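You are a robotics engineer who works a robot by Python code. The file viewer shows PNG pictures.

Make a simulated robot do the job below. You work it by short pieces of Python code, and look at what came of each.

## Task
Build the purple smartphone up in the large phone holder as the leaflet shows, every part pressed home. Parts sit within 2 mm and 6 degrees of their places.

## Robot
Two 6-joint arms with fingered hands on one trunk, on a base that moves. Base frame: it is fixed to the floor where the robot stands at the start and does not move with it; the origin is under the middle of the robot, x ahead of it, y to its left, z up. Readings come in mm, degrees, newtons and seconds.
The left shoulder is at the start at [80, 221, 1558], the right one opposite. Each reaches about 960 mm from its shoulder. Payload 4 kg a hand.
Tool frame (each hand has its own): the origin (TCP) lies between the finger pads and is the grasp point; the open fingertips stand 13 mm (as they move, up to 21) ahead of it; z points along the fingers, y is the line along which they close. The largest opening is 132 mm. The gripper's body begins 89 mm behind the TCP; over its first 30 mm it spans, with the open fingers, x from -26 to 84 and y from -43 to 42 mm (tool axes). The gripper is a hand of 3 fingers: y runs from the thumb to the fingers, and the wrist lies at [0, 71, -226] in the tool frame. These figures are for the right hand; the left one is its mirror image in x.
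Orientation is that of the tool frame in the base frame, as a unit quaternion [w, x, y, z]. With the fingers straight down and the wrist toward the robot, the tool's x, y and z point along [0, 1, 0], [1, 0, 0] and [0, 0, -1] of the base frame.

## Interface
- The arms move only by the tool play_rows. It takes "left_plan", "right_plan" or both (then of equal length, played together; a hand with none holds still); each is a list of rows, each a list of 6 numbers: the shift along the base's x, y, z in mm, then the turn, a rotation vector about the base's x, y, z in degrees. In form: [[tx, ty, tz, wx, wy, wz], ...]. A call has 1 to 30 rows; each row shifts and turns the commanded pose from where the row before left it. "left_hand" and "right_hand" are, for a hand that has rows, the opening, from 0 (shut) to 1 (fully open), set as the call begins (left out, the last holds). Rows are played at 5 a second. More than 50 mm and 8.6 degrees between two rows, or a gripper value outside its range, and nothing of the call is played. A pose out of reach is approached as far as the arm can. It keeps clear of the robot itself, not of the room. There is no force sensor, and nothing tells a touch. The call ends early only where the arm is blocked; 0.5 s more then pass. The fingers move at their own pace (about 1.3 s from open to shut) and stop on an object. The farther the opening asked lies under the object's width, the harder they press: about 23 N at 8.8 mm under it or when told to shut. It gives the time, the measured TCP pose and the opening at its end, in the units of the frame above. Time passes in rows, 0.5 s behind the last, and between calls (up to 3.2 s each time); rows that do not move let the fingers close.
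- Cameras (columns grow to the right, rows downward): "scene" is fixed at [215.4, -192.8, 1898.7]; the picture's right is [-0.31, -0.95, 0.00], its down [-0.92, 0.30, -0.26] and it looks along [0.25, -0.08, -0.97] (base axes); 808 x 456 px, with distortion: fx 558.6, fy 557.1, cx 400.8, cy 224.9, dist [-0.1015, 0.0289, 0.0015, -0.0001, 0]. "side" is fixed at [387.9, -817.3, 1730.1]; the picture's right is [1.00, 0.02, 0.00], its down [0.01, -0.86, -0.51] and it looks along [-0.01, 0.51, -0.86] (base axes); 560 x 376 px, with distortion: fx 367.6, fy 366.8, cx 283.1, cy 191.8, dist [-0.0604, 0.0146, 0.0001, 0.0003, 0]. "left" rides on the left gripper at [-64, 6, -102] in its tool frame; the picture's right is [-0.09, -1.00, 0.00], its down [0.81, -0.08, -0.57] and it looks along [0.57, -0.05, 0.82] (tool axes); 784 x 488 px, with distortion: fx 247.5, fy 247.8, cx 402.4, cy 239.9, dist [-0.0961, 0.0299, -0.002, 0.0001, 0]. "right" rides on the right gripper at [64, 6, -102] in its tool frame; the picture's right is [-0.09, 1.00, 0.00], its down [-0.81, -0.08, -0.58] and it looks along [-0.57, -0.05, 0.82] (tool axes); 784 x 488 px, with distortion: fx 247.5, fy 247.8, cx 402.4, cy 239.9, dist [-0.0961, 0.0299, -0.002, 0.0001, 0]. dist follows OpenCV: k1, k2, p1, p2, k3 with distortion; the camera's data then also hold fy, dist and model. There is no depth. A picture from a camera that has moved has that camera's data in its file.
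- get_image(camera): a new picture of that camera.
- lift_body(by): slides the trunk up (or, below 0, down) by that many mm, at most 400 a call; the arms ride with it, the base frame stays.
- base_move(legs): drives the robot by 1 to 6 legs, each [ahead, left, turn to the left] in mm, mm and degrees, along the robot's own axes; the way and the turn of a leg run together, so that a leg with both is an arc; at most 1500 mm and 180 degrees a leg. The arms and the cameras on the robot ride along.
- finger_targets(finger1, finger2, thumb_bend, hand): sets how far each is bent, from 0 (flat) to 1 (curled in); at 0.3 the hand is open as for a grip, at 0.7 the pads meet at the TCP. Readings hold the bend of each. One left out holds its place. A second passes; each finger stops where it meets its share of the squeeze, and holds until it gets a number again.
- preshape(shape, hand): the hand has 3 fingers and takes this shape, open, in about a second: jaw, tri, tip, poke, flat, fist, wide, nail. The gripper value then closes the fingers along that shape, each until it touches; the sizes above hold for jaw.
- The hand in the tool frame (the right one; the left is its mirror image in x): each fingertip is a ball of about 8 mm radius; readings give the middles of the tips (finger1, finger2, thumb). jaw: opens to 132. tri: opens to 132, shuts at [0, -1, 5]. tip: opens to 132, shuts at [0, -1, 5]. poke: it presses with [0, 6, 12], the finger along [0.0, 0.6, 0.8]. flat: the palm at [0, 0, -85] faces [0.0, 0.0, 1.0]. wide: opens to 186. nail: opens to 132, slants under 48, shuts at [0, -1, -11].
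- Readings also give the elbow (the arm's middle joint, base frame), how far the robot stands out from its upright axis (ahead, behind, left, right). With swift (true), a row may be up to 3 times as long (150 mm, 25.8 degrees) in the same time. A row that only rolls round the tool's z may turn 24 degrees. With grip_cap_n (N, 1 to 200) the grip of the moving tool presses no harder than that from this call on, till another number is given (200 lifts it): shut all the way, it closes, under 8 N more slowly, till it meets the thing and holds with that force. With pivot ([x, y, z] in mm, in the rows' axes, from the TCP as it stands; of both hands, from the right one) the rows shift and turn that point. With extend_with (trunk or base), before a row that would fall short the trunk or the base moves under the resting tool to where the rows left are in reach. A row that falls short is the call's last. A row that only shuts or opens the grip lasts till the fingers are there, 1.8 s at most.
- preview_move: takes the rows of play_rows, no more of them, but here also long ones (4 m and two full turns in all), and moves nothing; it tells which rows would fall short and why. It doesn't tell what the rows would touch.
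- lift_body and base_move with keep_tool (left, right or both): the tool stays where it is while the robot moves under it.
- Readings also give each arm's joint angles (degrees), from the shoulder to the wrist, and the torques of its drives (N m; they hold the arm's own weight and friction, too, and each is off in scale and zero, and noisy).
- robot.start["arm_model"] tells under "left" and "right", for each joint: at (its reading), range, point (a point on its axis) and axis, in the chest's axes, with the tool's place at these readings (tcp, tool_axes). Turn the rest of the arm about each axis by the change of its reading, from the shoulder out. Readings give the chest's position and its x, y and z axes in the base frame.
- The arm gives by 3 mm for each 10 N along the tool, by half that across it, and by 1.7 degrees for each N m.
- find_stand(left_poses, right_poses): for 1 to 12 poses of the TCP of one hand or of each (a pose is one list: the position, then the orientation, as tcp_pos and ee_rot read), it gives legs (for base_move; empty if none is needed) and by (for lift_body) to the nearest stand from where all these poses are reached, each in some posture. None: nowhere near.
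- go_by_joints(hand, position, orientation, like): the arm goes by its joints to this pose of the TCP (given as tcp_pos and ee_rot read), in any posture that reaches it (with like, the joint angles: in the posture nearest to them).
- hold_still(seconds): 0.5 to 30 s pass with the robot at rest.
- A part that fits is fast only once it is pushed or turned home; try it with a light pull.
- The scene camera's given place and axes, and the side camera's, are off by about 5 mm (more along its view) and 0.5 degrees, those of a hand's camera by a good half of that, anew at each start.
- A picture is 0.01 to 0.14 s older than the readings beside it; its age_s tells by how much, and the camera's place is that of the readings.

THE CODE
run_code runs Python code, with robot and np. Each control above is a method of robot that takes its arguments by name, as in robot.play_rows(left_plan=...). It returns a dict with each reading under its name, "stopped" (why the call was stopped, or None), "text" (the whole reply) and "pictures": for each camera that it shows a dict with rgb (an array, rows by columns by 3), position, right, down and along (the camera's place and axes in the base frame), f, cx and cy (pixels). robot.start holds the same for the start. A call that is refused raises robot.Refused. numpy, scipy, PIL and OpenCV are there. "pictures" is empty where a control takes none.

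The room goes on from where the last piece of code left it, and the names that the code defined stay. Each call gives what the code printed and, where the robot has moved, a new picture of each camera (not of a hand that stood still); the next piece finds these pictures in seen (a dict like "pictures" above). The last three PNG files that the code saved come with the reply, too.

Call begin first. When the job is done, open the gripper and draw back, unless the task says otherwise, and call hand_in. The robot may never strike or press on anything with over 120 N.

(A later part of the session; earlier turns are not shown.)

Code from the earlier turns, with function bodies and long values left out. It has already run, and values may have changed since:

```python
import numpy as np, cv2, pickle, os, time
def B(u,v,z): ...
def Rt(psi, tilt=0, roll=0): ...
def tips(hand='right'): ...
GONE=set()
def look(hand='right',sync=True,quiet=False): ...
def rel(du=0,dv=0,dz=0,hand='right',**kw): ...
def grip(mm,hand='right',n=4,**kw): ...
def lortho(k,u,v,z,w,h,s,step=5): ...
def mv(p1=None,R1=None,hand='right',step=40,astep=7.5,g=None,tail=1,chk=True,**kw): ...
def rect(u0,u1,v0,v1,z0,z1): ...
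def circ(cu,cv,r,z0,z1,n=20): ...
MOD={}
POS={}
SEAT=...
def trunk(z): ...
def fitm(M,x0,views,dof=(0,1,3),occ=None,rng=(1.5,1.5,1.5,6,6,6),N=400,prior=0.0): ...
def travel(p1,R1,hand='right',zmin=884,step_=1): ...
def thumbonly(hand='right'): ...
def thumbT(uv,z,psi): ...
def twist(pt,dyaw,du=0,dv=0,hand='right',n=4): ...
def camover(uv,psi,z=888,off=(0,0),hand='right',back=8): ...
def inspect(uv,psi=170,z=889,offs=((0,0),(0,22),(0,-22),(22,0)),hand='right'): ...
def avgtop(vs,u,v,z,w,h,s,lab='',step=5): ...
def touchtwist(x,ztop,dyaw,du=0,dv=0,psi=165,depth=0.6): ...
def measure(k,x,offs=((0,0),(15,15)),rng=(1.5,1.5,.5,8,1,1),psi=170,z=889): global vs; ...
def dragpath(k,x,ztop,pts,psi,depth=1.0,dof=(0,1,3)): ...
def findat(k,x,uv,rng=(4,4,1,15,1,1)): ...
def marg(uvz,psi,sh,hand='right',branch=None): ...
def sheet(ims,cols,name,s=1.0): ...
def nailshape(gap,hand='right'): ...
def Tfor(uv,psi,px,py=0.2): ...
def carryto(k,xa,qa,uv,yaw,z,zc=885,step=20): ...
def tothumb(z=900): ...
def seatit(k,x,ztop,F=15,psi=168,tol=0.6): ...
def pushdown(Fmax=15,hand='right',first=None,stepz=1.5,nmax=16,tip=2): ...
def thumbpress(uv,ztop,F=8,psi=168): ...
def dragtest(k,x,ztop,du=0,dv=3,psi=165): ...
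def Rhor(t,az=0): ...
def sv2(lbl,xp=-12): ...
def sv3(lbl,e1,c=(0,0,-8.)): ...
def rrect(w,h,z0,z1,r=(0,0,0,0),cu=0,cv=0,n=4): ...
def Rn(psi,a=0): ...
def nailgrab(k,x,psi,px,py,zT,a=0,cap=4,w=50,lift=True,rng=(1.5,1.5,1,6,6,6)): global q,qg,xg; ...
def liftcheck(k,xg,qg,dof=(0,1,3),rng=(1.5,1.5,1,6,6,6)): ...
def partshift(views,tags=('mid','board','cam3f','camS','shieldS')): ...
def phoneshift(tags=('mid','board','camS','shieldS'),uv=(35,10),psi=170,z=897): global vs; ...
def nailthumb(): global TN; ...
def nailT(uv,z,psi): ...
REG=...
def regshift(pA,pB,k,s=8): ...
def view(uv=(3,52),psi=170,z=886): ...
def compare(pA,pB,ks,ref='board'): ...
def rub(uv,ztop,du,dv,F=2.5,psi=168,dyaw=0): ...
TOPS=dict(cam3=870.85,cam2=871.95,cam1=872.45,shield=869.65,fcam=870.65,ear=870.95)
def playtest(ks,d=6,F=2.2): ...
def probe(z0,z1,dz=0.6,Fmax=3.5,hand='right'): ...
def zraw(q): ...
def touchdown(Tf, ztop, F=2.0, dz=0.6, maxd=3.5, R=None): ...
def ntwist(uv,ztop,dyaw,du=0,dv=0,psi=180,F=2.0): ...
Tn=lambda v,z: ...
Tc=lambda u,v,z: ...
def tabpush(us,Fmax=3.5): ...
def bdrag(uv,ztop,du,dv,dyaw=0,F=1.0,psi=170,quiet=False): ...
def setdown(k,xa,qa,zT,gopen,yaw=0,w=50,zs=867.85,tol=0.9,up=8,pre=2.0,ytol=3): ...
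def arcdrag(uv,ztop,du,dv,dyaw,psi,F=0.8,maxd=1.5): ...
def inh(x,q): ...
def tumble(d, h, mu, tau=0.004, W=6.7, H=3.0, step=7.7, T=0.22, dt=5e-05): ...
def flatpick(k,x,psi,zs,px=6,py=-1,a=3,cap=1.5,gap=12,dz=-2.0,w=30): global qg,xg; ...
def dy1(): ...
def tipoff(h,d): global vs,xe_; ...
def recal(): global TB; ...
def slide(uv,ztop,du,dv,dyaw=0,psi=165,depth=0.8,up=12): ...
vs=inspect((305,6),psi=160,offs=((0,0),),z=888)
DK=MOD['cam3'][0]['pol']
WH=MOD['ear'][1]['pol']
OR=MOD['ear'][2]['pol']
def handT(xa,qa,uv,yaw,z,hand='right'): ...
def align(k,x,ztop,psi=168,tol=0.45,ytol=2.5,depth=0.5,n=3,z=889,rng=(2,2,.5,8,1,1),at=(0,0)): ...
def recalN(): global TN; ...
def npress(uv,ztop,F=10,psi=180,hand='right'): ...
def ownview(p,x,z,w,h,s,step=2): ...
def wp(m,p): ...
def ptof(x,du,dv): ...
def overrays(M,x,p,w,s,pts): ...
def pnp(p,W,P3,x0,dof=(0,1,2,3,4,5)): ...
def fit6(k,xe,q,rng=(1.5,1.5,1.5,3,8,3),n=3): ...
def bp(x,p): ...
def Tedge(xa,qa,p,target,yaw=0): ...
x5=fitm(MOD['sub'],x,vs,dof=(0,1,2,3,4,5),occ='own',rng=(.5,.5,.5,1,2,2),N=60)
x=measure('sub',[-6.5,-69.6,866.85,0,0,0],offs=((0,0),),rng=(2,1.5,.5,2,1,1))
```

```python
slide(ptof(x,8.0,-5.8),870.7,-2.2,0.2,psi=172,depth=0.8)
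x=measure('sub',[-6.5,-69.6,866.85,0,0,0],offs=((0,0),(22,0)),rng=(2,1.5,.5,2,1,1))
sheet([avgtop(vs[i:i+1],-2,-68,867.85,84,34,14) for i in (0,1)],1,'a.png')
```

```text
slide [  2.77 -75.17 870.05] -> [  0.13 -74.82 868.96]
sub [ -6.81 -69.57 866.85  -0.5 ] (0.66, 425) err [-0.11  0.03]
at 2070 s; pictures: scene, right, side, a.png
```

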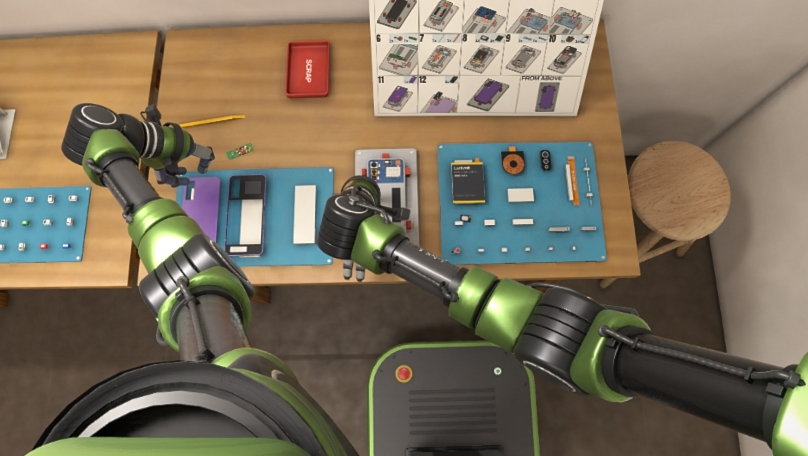

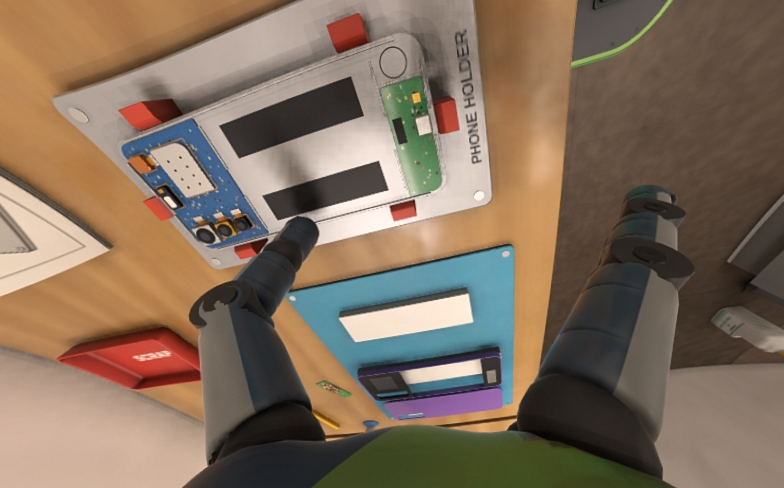

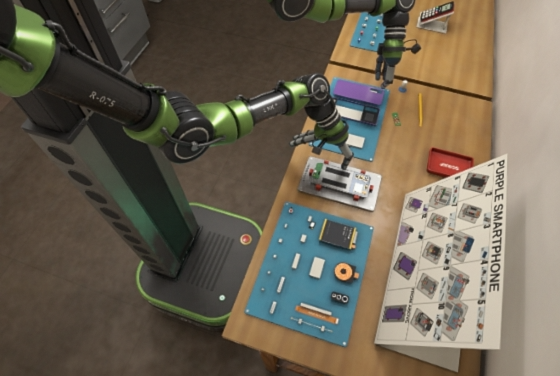

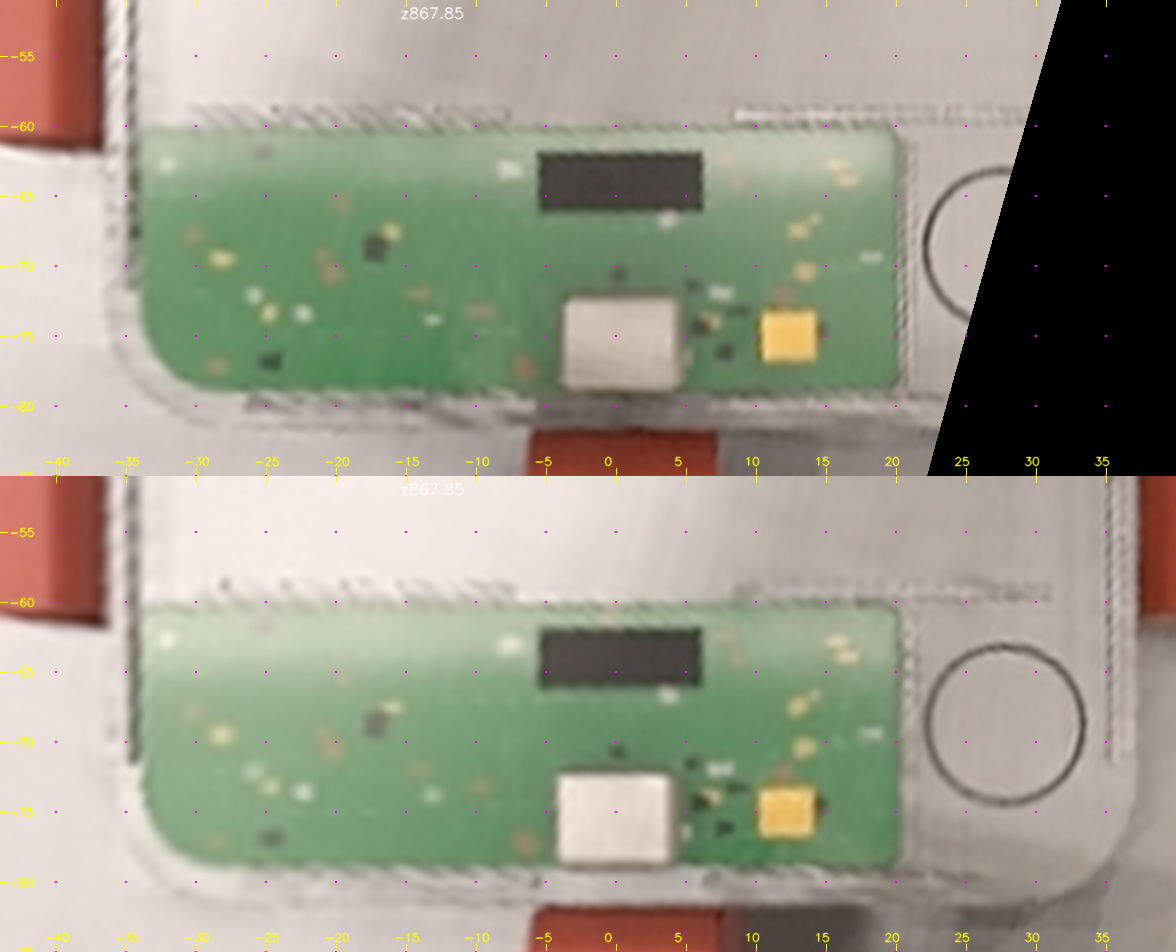

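```python
pA=vs[0]; REG['sub']=(-20,-69.6,24,16,867.85); REG['postB']=(0,-87,20,11,868); REG['midB']=(0,-45,60,16,866.8)
mv(B(-12,-75,895),Rt(180),step=25); nailthumb(); print(TN)
npress((-12,-69.6),867.85,F=20); npress((13,-65),867.85,F=14)
x=measure('sub',x,offs=((0,0),),rng=(1,1,.5,1,1,1),z=892); compare(pA,vs[0],['sub'],ref='midB')
```

```text
fingers 111.5 [[12.3, 104.0, -13.0], [-12.1, 103.5, -12.9], [-0.4, -21.2, 3.1]] [0.0, 0.0, 0.62]
[  0.   -23.2   14.28]
npress [-12.  -69.6] 1.0:4.6N 4.0:8.1N 7.0:14.3N 9.6:20.8N tip [-11.8 -65.8 867.2]
npress [ 13 -65] 1.0:3.3N 4.0:8.0N 6.7:11.6N 7.8:14.3N tip [ 13.3 -62.5 867. ]
sub [ -7.   -69.57 866.85  -0.36] (0.65, 208) err [-0.3   0.03]
   sub vs midB [ 0.   -0.03 -0.31] cc 0.99
at 2095 s; pictures: scene, right, side
```

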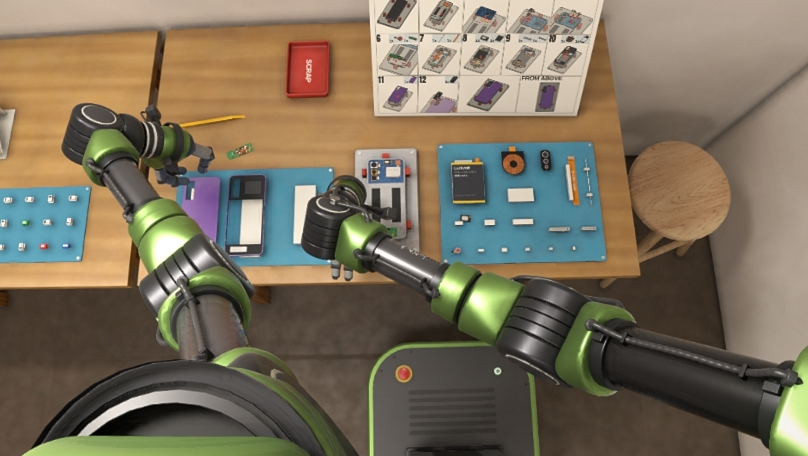

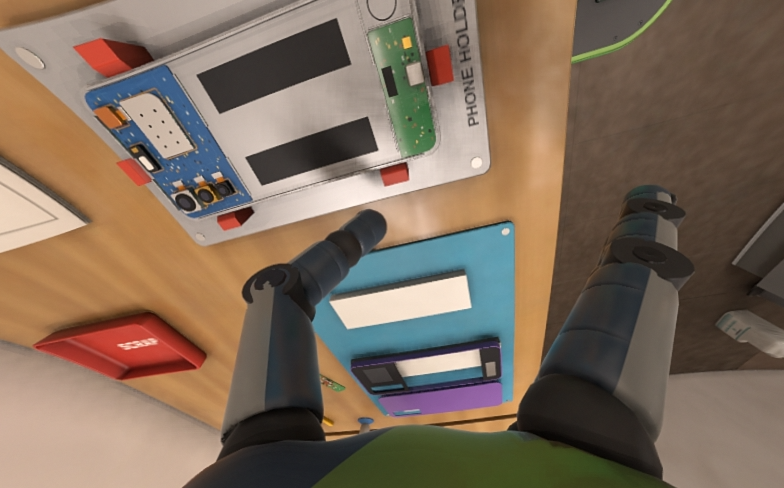

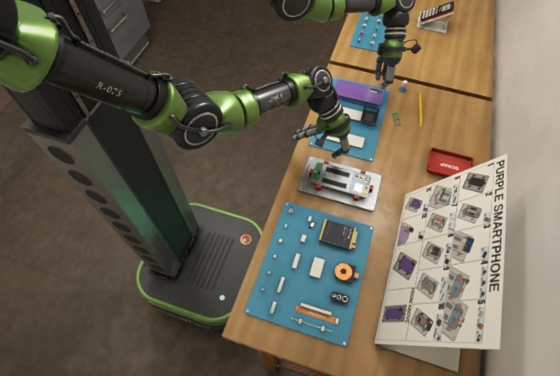

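```python
SEAT['sub']=x.copy(); TOPS['sub']=867.85
rel(dz=8,tail=0); mv(B(70,-100,900),Rt(165),step=25); nailshape(22)
print(POS['vib'])
VV=inspect((135,-104.7),psi=165,z=868,offs=((0,0),(0,25),(25,0),(-20,-15)))
print([p['n'] for p in VV])
sheet([avgtop([p],133,-104.7,855,34,26,22,step=2) for p in VV]+[lortho(7,24,-69,869.8,34,26,22,step=2),lortho(8,24,-69,869.8,34,26,22,step=2)],2,'a.png')
```

```text
nail 21.8 [[12.0, 19.0, -10.8], [-12.6, 18.8, -10.9], [0.0, -20.8, -11.9]] [0.69, 0.69, 0.48]
[ 135.01 -104.7   851.9     0.29    0.      0.  ]
[29, 26, 28, 27]
at 2108 s; pictures: scene, right, side, a.png
```

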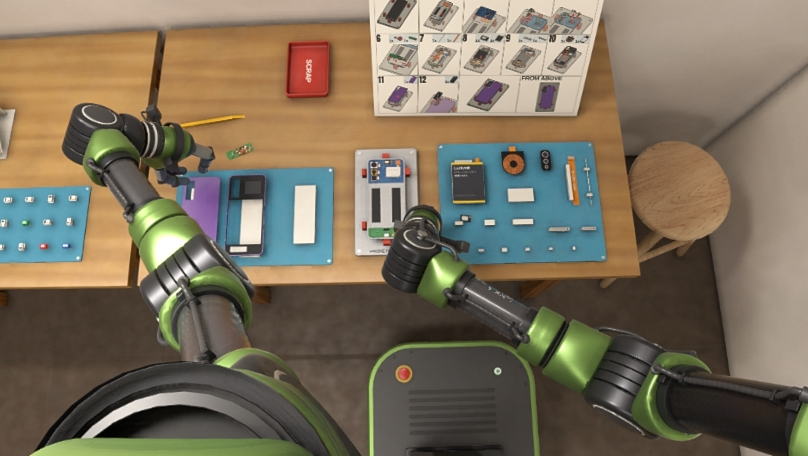

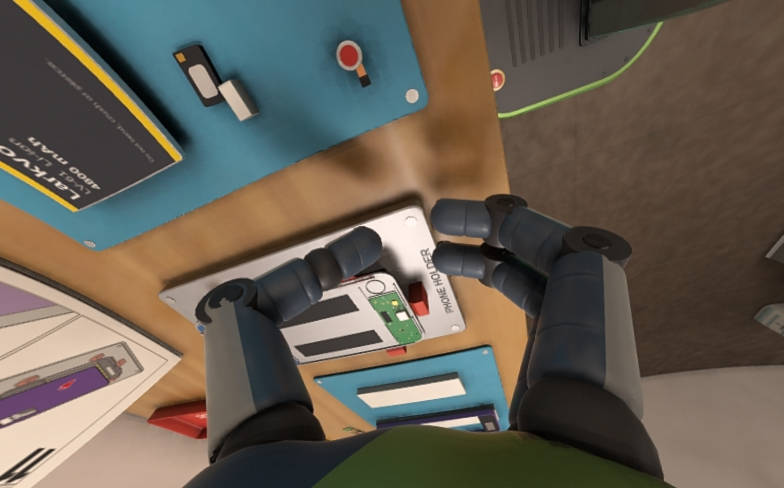

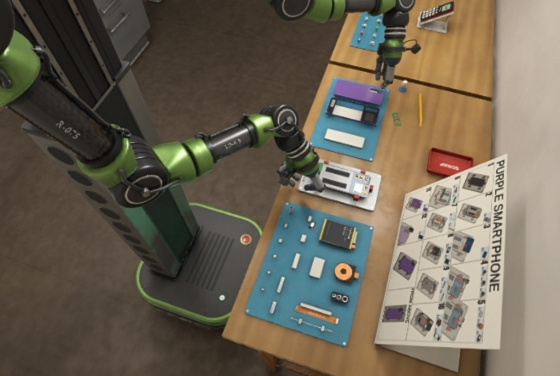

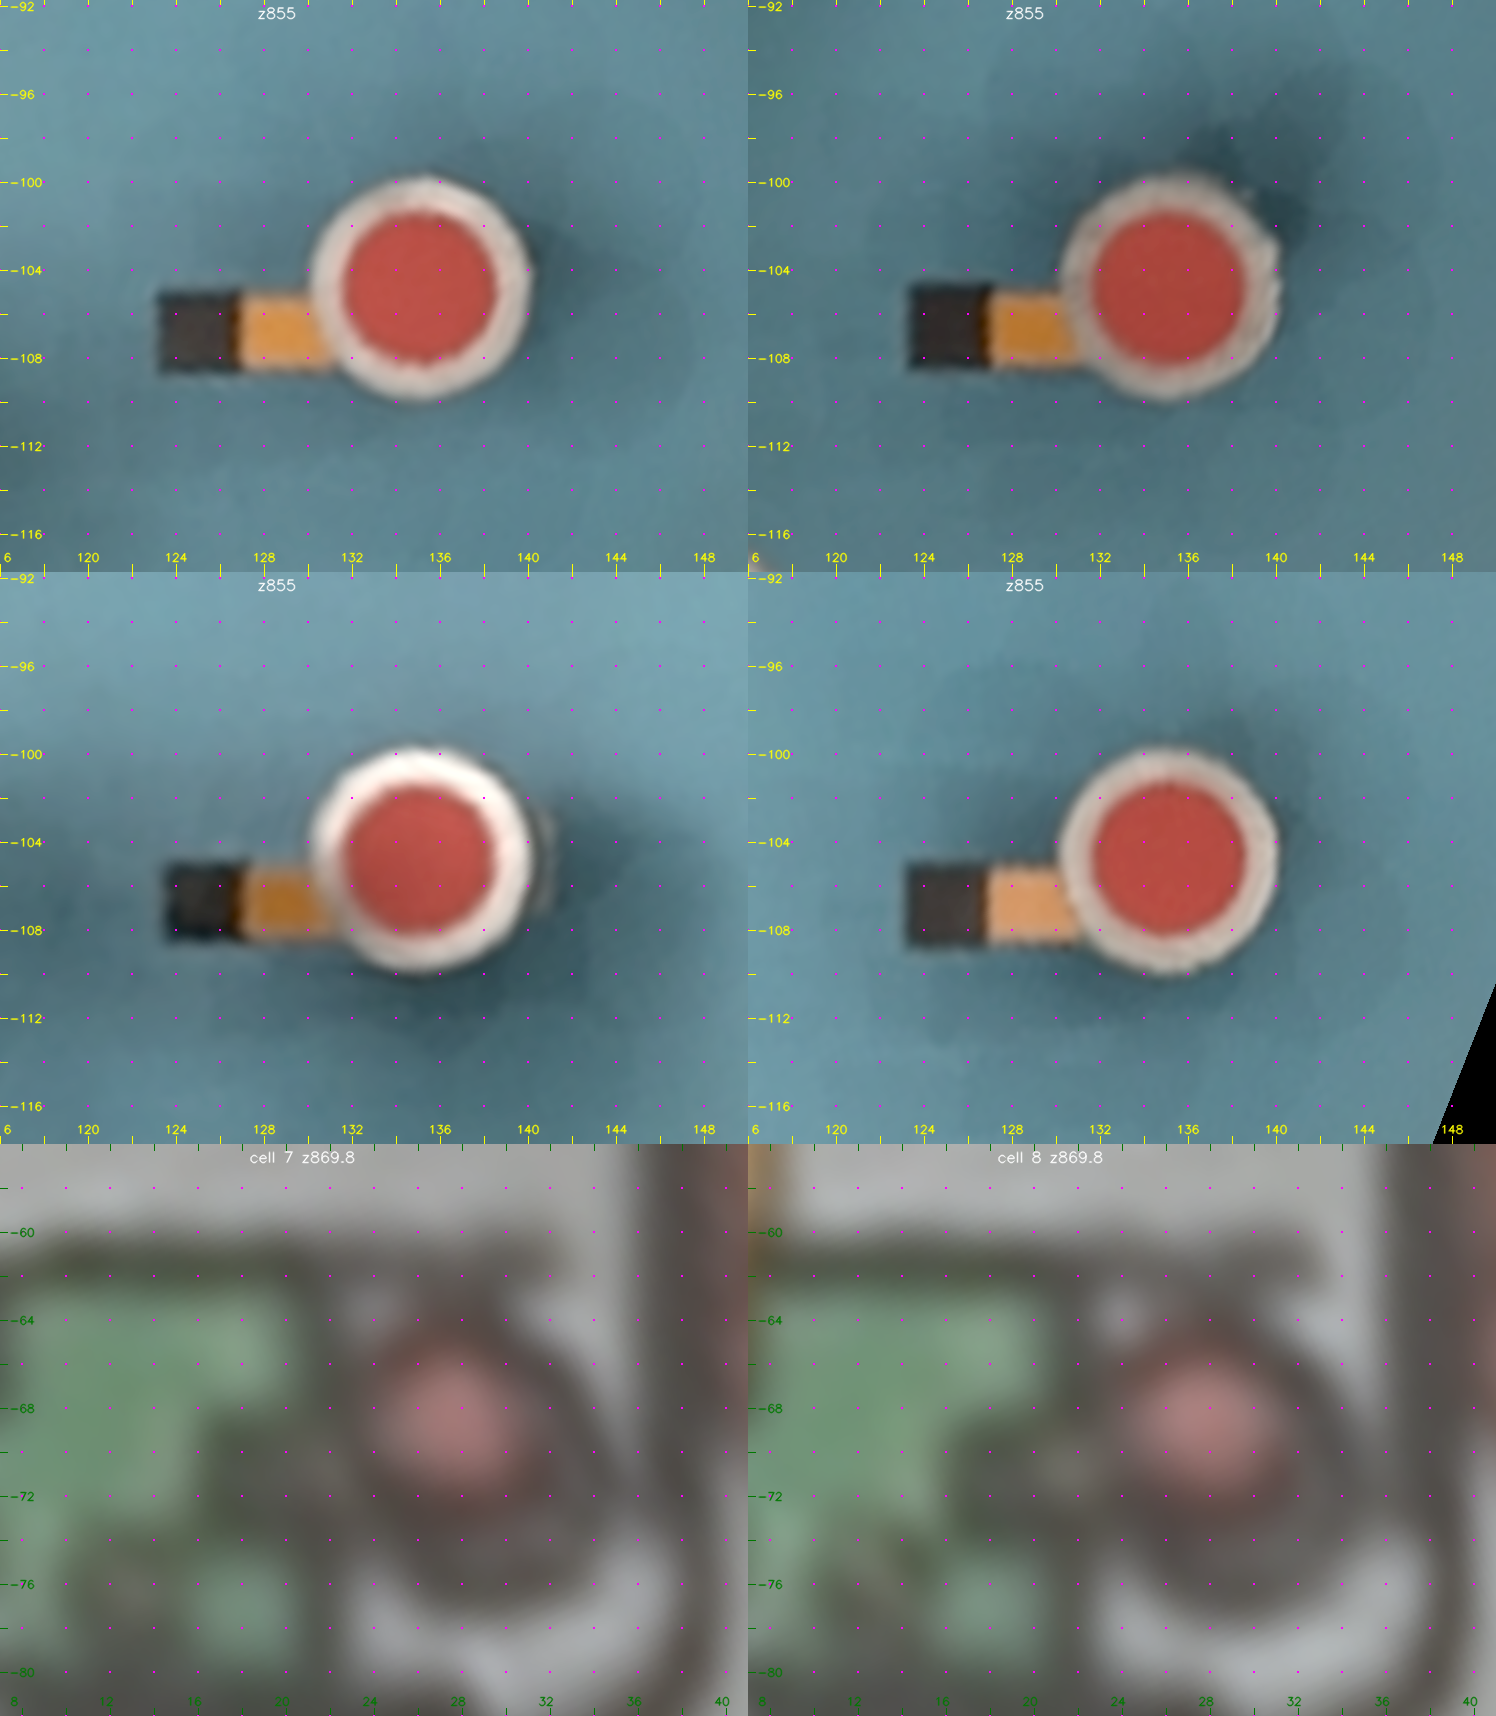

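```python
MOD['vib']=[wp(circ(0,0,5,0,3),WH),wp(circ(0,0,3.5,3,3.1),[0,-.7,-.7]),wp(rect(-11.9,-8.1,-3.9,-0.1,1.8,2.5),DK),wp(rect(-8.1,-4.8,-3.7,-0.3,1.8,2.0),OR)]
x=fitm(MOD['vib'],POS['vib'],VV,rng=(1,1,1,4,1,1)); print(x,fitm.score)
SEAT['vib']=np.array([27.9,-68.75,866.8,0,0,0])
rel(dz=6,tail=0); grip(9,n=3,grip_cap_n=10); tips()
xh,q=nailgrab('vib',x,166,6,-1.2,854.6,a=5,cap=1.5,w=44)
```

```text
[ 135.09 -104.8   851.9    -0.23    0.      0.  ] (0.81, 392)
nail 8.0 [[11.8, 12.2, -11.2], [-12.1, 11.9, -11.1], [-1.2, -12.5, -11.7]] [0.73, 0.73, 0.55]
seen [ 134.99 -104.8   851.9    -1.07] (0.78, 92)
settle r 1078 T [ 128.39 -104.9   854.32] err [-0.49 -0.38 -0.28] rot [-0.07 -0.26  0.05] n 23 it 3
nail 0.1 [[12.5, 5.0, -11.2], [-12.2, 4.9, -10.6], [0.2, -6.8, -12.1]] [0.76, 0.76, 0.61]
look r 1079 T [ 128.57 -104.94  854.25] dev [ 0.19 -0.04 -0.06] rot [-0.01 -0.01 -0.02] n 19 sz 0.12
shut [ 133.06 -107.07  851.9     6.57] (0.54, 9)
nail 0.1 [[12.5, 5.0, -11.2], [-12.2, 4.9, -10.6], [0.2, -6.8, -12.1]] [0.76, 0.76, 0.61]
lifted [ 133.65 -106.78  861.75    6.59] -> [ 134.41 -108.92  861.75   -9.1 ] (0.54, 7)
at 2120 s; pictures: scene, right, side, a.png
```

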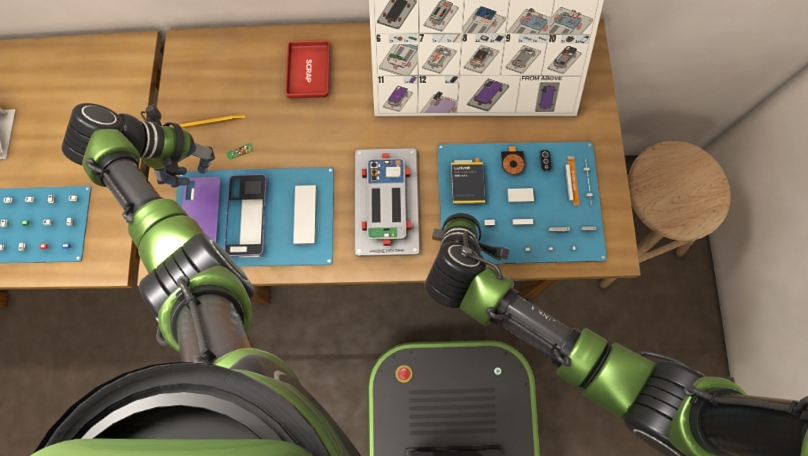

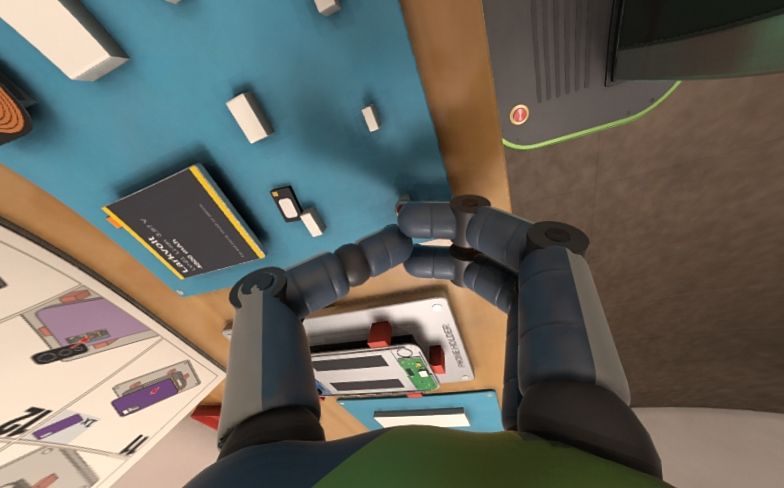

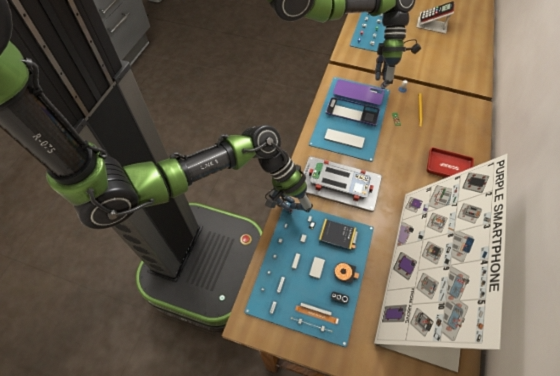

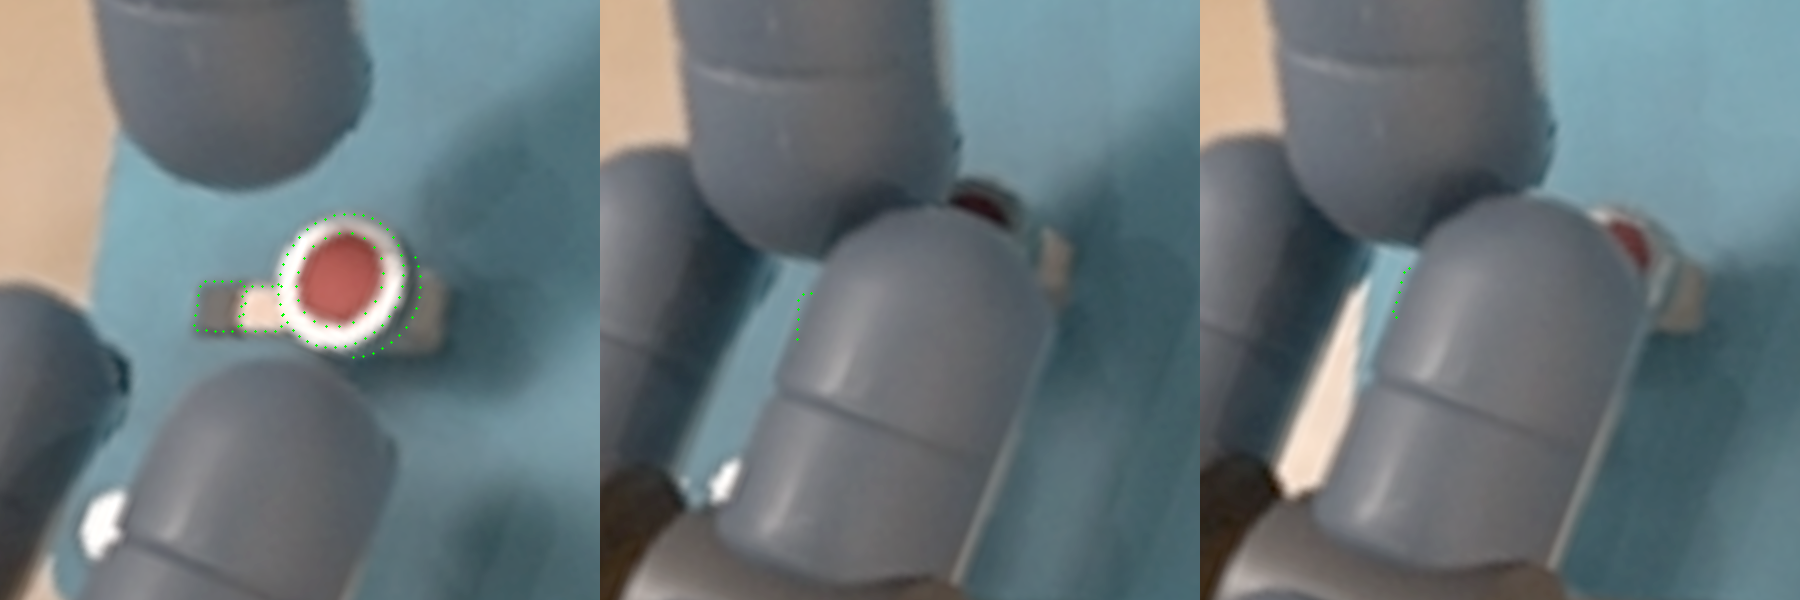

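```python
rel(dz=4,step=4); q1=look(quiet=True)
VV=inspect((135,-104.7),psi=165,z=868,offs=((30,0),(0,0),(25,25)))
sheet([avgtop([p],135,-104.7,853,40,30,18,step=2) for p in [q1]+VV],2,'a.png')
```

```text
at 2124 s; pictures: scene, right, side, a.png
```

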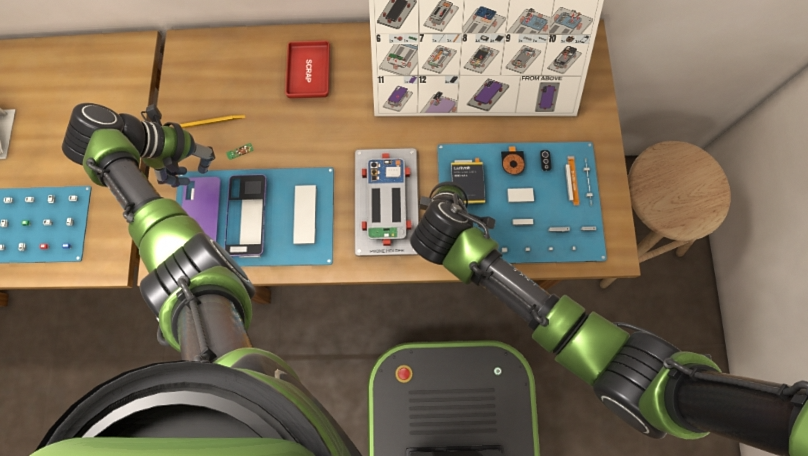

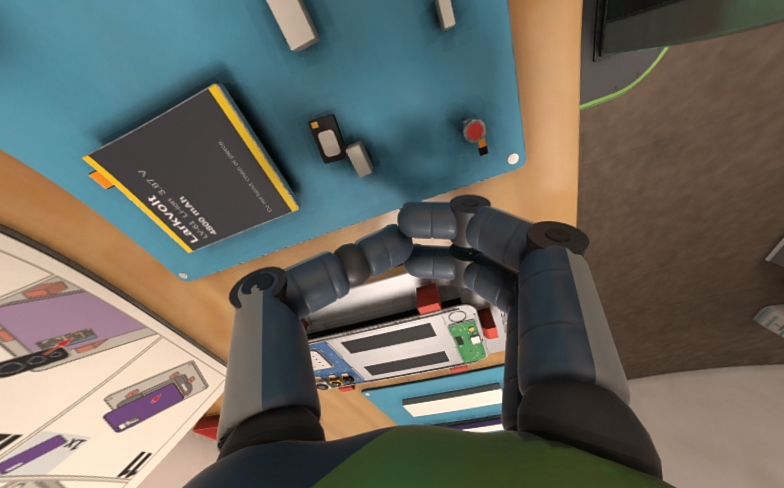

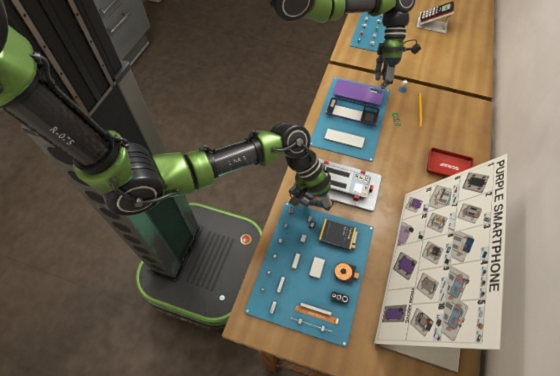

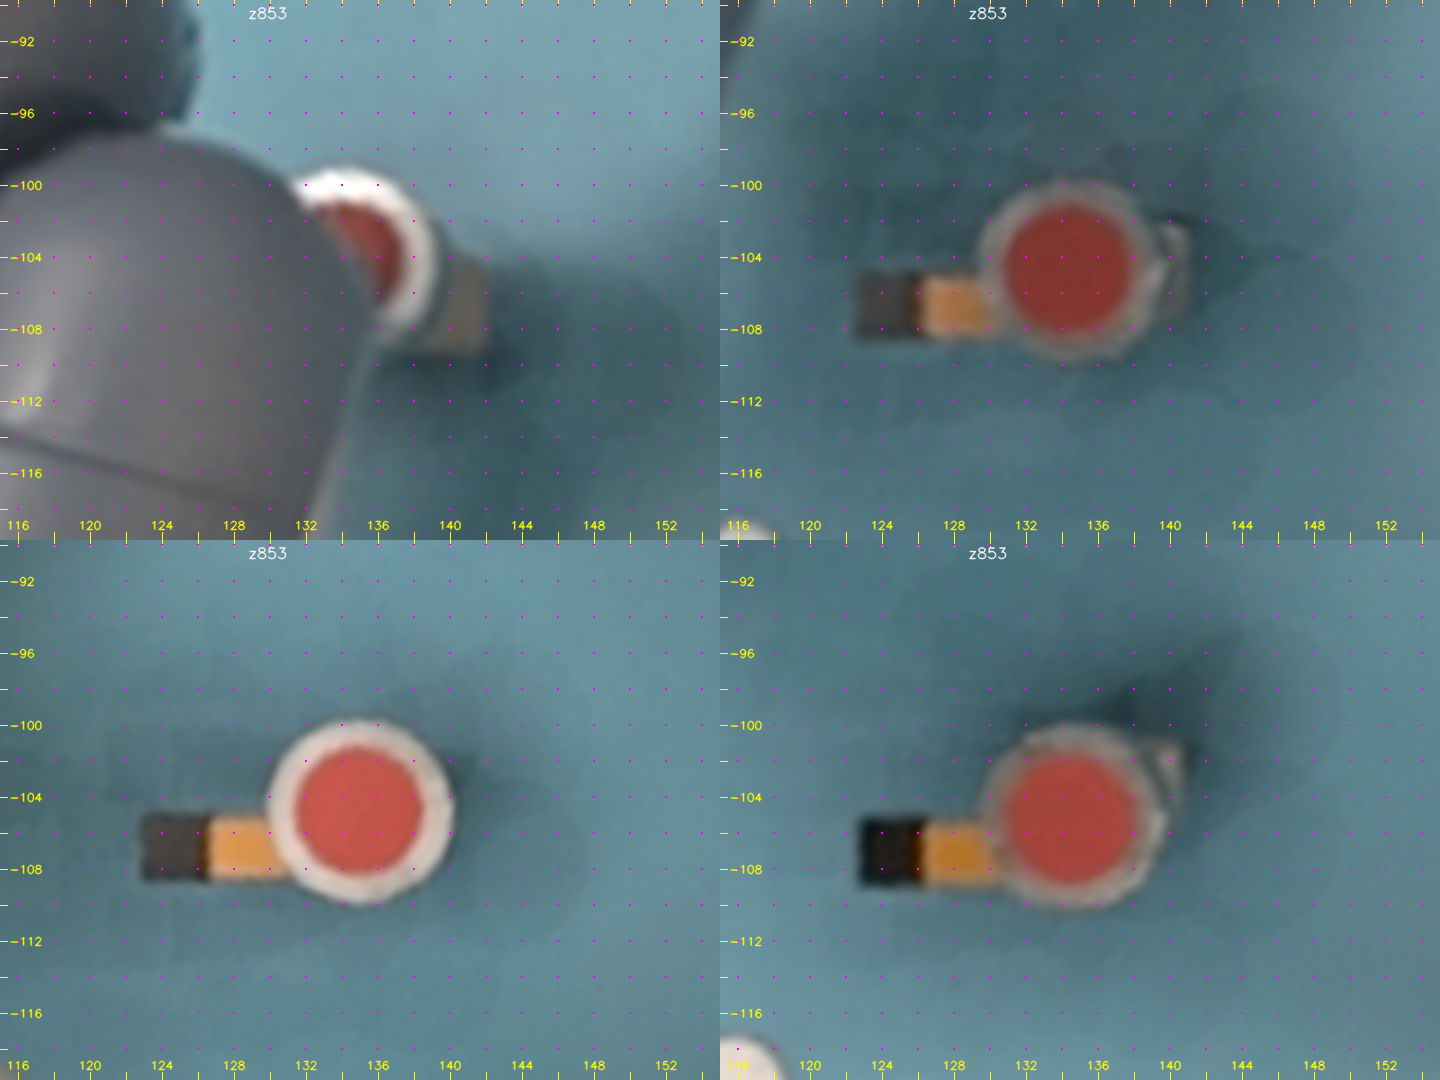

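```python
import linecache
ks=[k for k in linecache.cache if str(k).startswith('code')]; print(len(ks),ks[:3],ks[-3:])
def grepcode(s,maxn=20):
    out=[]
    for k in ks:
        e=linecache.cache[k]
        if len(e)>2:
            for l in e[2]:
                if s in l and not l.startswith('def'): out.append(k+': '+l.strip()[:230])
    print('\n'.join(out[-maxn:]))
for s_ in ('nailgrab(','setdown(','flatpick(','carryto('): grepcode(s_,8)
```

```text
211 ['code0', 'code1', 'code2'] ['code208', 'code209', 'code210']
code130: xh,q=nailgrab('shield',x,180,2,-1.2,850.6,a=5,lift=False)
code136: xh,q=nailgrab('fcam',x,psi,5.5,-1,851.0,a=6,cap=3,w=36,lift=False)
code154: xh,q=nailgrab('shield',x,180,2,-1.2,866.75,a=5,cap=2.5,lift=False)
code166: xh,q=nailgrab('ear',x,psi,6,-1,850.4,a=6,cap=3,w=36,rng=(1,1,1,5,6,6))
code208: xh,q=nailgrab('vib',x,166,6,-1.2,854.6,a=5,cap=1.5,w=44)
code210: for s_ in ('nailgrab(','setdown(','flatpick(','carryto('): grepcode(s_,8)
code132: x=setdown('shield',xa,qa,867.0,17)
code133: x=setdown('shield',xa,qa,867.2,17,pre=0.8)
code138: x=setdown('fcam',xa,qa,869.3,7,w=36,tol=0.9,pre=1.5)
code167: x=setdown('ear',xa,qa,869.2,10,yaw=1.5,w=36)
code181: x=setdown('ear',xh,q,869.0,10,yaw=0,w=36)
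code210: for s_ in ('nailgrab(','setdown(','flatpick(','carryto('): grepcode(s_,8)
code176: xh,q,ims=flatpick('earD',xe_,psi,844.2)
code180: xh,q,ims=flatpick('ear',x,psi,844.2)
code210: for s_ in ('nailgrab(','setdown(','flatpick(','carryto('): grepcode(s_,8)
code121: xa,qa=carryto('cam1',xh,q,SEAT['cam1'],0,877)
code131: xa,qa=carryto('shield',xh,q,SEAT['shield'],0,873,zc=882)
code137: xa,qa=carryto('fcam',xh,q,SEAT['fcam'],0,875,zc=882)
code167: xa,qa=carryto('ear',xh,q,SEAT['ear'],1.5,875,zc=882)
code210: for s_ in ('nailgrab(','setdown(','flatpick(','carryto('): grepcode(s_,8)
at 2124 s; pictures: none, as the robot has not moved
```

```python
x=fitm(MOD['vib'],POS['vib'],VV,rng=(1,1,1,4,1,1)); print(x,fitm.score)
rel(dz=4,tail=0); grip(10,n=5,grip_cap_n=10); tips()
xh,q=nailgrab('vib',x,166,6,-1.2,850.3,a=5,cap=1.5,w=44,rng=(1,1,1,4,6,6))
```

```text
[ 135.04 -104.79  851.9    -0.15    0.      0.  ] (0.67, 307)
nail 9.4 [[11.5, 13.4, -11.1], [-12.3, 13.0, -11.2], [-0.1, -14.1, -12.1]] [0.72, 0.72, 0.54]
seen [ 134.9  -104.81  851.9     0.68] (0.74, 110)
settle r 1088 T [ 128.85 -104.19  850.43] err [0.07 0.33 0.13] rot [-0.05 -0.19  0.14] n 20 it 0
nail 0.4 [[11.6, 8.6, -10.8], [-12.6, 7.1, -11.0], [-0.3, -9.7, -12.2]] [0.74, 0.75, 0.58]
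look r 1089 T [ 128.79 -104.24  850.48] dev [-0.06 -0.05  0.05] rot [0.04 0.01 0.01] n 20 sz 0.11
shut [ 135.07 -104.27  851.9     2.99] (0.62, 70)
nail 0.4 [[11.6, 8.6, -10.8], [-12.6, 7.1, -11.0], [-0.3, -9.7, -12.2]] [0.74, 0.75, 0.58]
lifted [ 135.94 -103.93  861.53    2.97] -> [ 135.98 -104.14  861.53    2.29] (0.6, 70)
at 2134 s; pictures: scene, right, side, a.png
```

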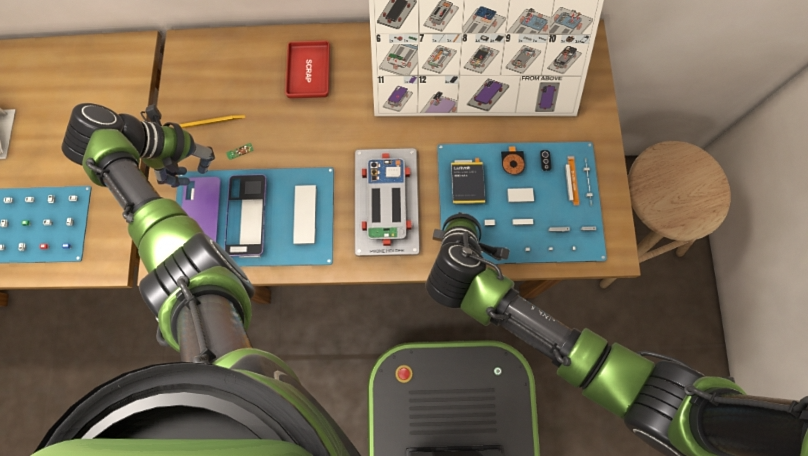

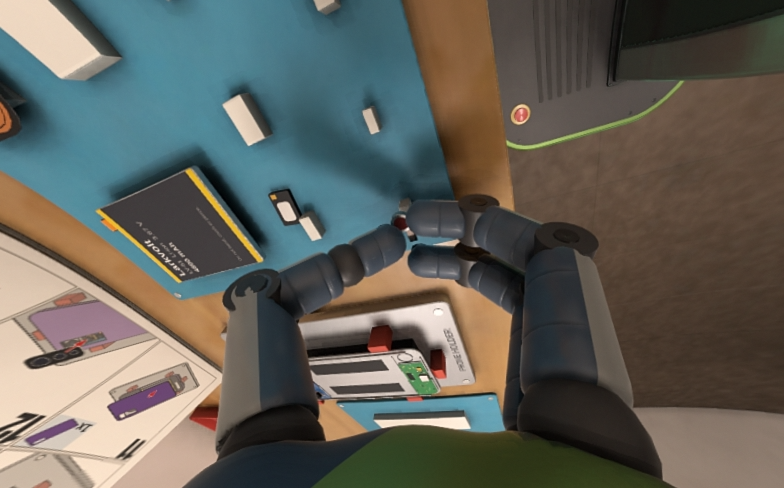

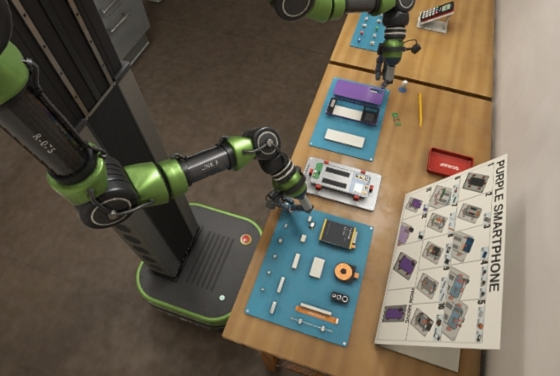

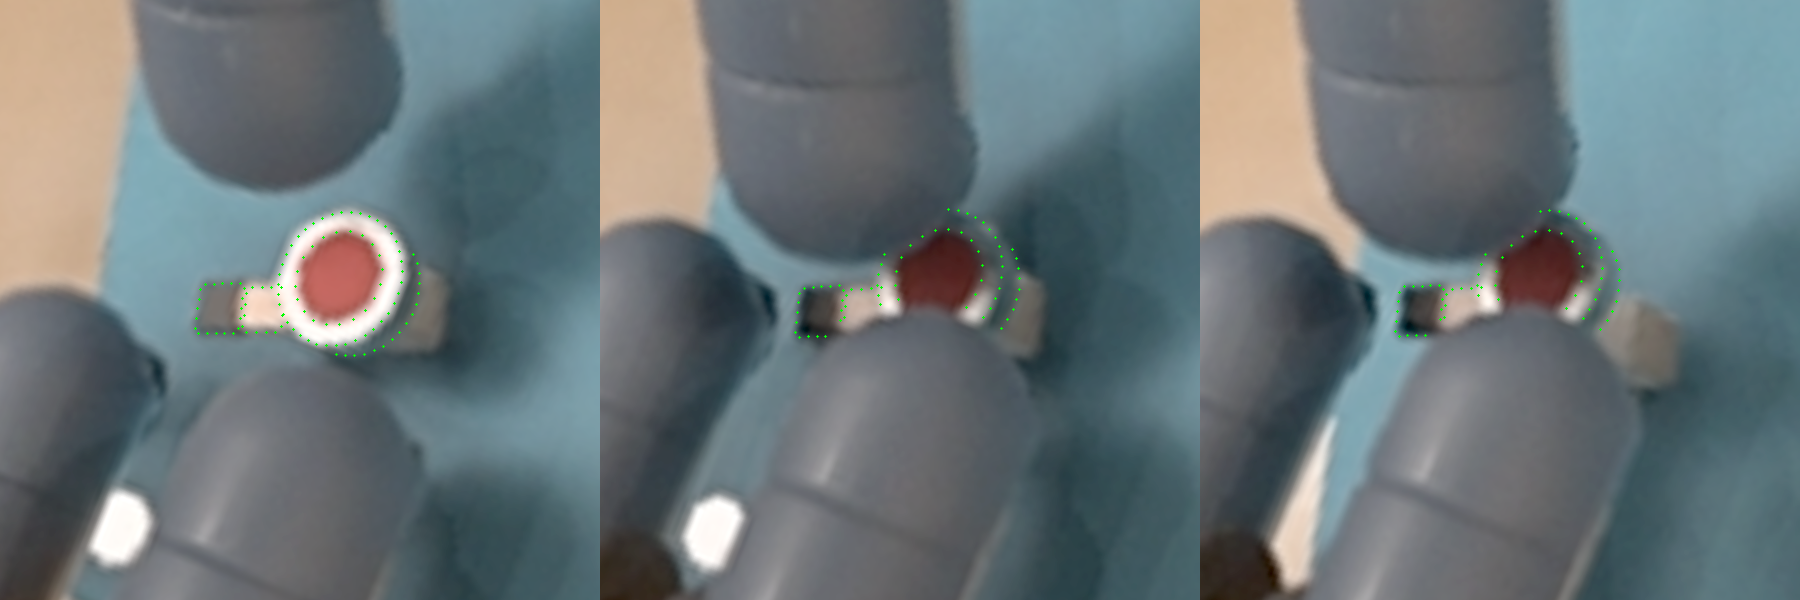

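```python
GONE.add('vib')
xa,qa=carryto('vib',xh,q,SEAT['vib'],0,875,zc=882); print(dy1())
if dy1()>16.5: x=setdown('vib',xa,qa,869.6,9,w=40,zs=866.8,pre=1.5)
```

```text
look r 1091 T [ 22.39 -68.52 882.09] dev [ 0.79 -0.27  0.09] rot [-0.19 -0.1  -0.03] n 14 sz 0.13
nail 0.4 [[12.1, 8.1, -11.3], [-12.6, 7.1, -11.0], [-0.3, -9.7, -12.2]] [0.74, 0.75, 0.58]
look r 1092 T [ 21.11 -67.53 874.95] dev [-0.48  0.72 -0.05] rot [ 0.24  0.43 -0.45] n 12 sz 0.12
[ 27.43 -68.09 876.32  -0.45] -> [ 27.5  -68.23 876.32  -0.03] (0.54, 64)
17.799999999999997
aim 1093 [ 27.3  -69.33 872.58  -0.05] Tz 871.22 n 10
aim 1094 [ 28.51 -68.29 871.1    0.18] Tz 869.73 n 10
aim 1095 [ 27.81 -69.52 870.56   0.14] Tz 869.19 n 11
aim 1096 [ 27.74 -68.25 870.58   0.05] Tz 869.20 n 10
aim 1097 [ 27.79 -68.64 871.06   0.09] Tz 869.68 n 11
F [-0.37  0.59 -1.04]
held [ 27.79 -68.63 871.06  -0.39] (0.6, 64)
nail 8.8 [[11.7, 12.1, -10.7], [-12.7, 13.4, -10.7], [-0.4, -13.7, -12.4]] [0.72, 0.72, 0.54]
look r 1098 T [ 21.4  -68.67 878.42] dev [ 0.07 -0.53  0.74] rot [-0.01 -0.02 -0.03] n 15 sz 0.12
landed [ 27.71 -68.08 866.8   -0.1 ] (0.68, 100) err [-0.19  0.67]
at 2145 s; pictures: scene, right, side, a.png
```

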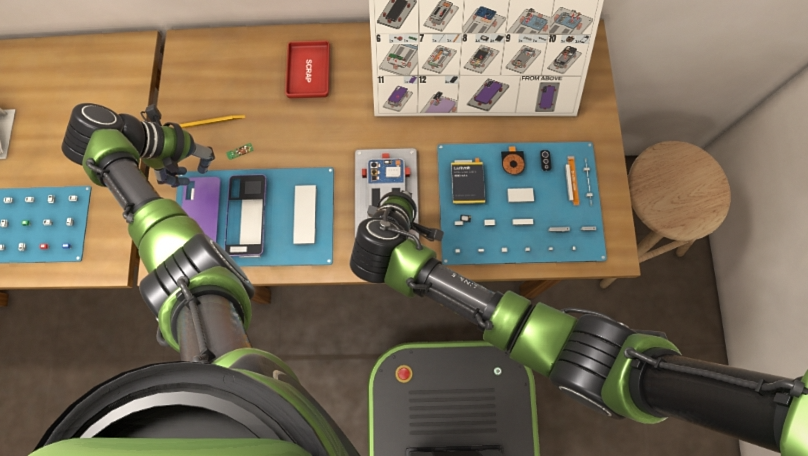

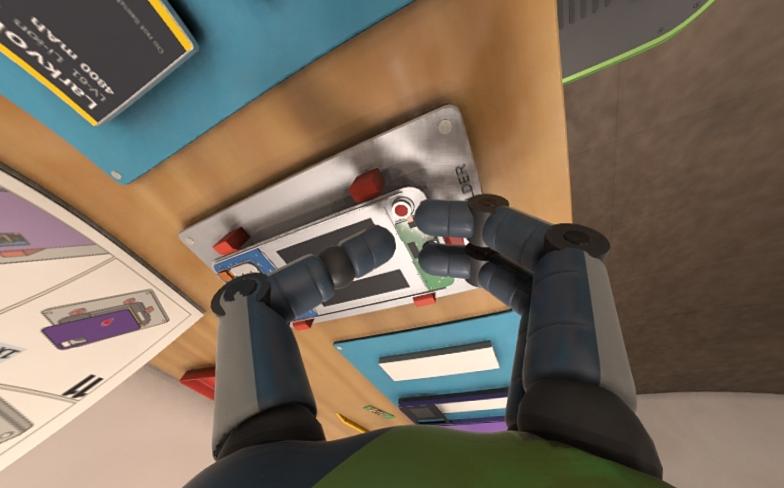

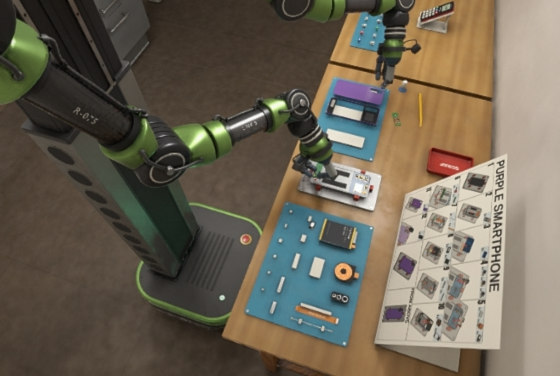

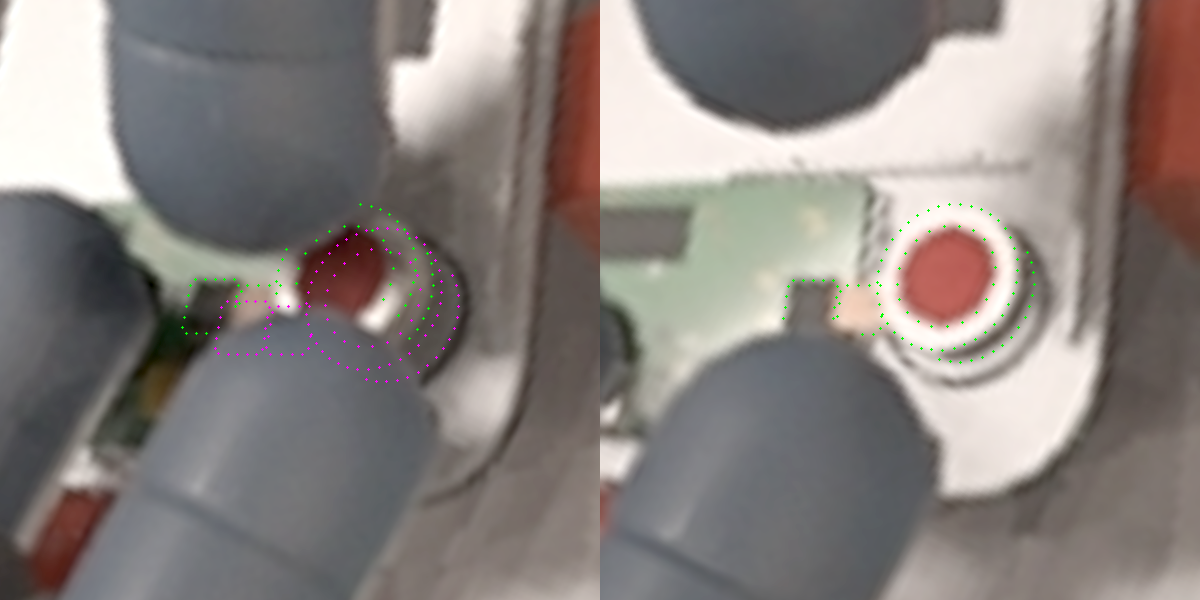

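```python
tothumb(); TOPS['vib']=869.9
x=align('vib',x,869.9,tol=0.45,n=2)
sheet([avgtop(vs[:1],24,-69,869.8,34,26,22,step=2),avgtop(vs[:1],24,-69,866.8,34,26,22,step=2)],2,'a.png')
```

```text
fingers 145.3 [[11.8, 103.6, -13.1], [-11.6, 103.1, -14.0], [0.2, -55.4, 3.7]] [0.0, 0.0, 0.42]
TB [  0.   -54.67   3.66] [  0.   -54.3    3.55] [  0.2 -55.4   3.7]
vib [ 27.58 -67.96 866.8   -1.27] (0.73, 95) err [-0.32  0.79]
  slide [ 27.51 -67.3  870.07] -> [ 28.61 -69.29 870.12]
vib [ 28.35 -69.34 866.8   -0.92] (0.76, 95) err [ 0.45 -0.59]
  slide [ 27.77 -69.52 869.28] -> [ 27.78 -69.61 869.26]
vib [ 27.86 -68.81 866.8   -1.04] (0.82, 95) err [-0.04 -0.06]
at 2169 s; pictures: scene, right, side, a.png
```

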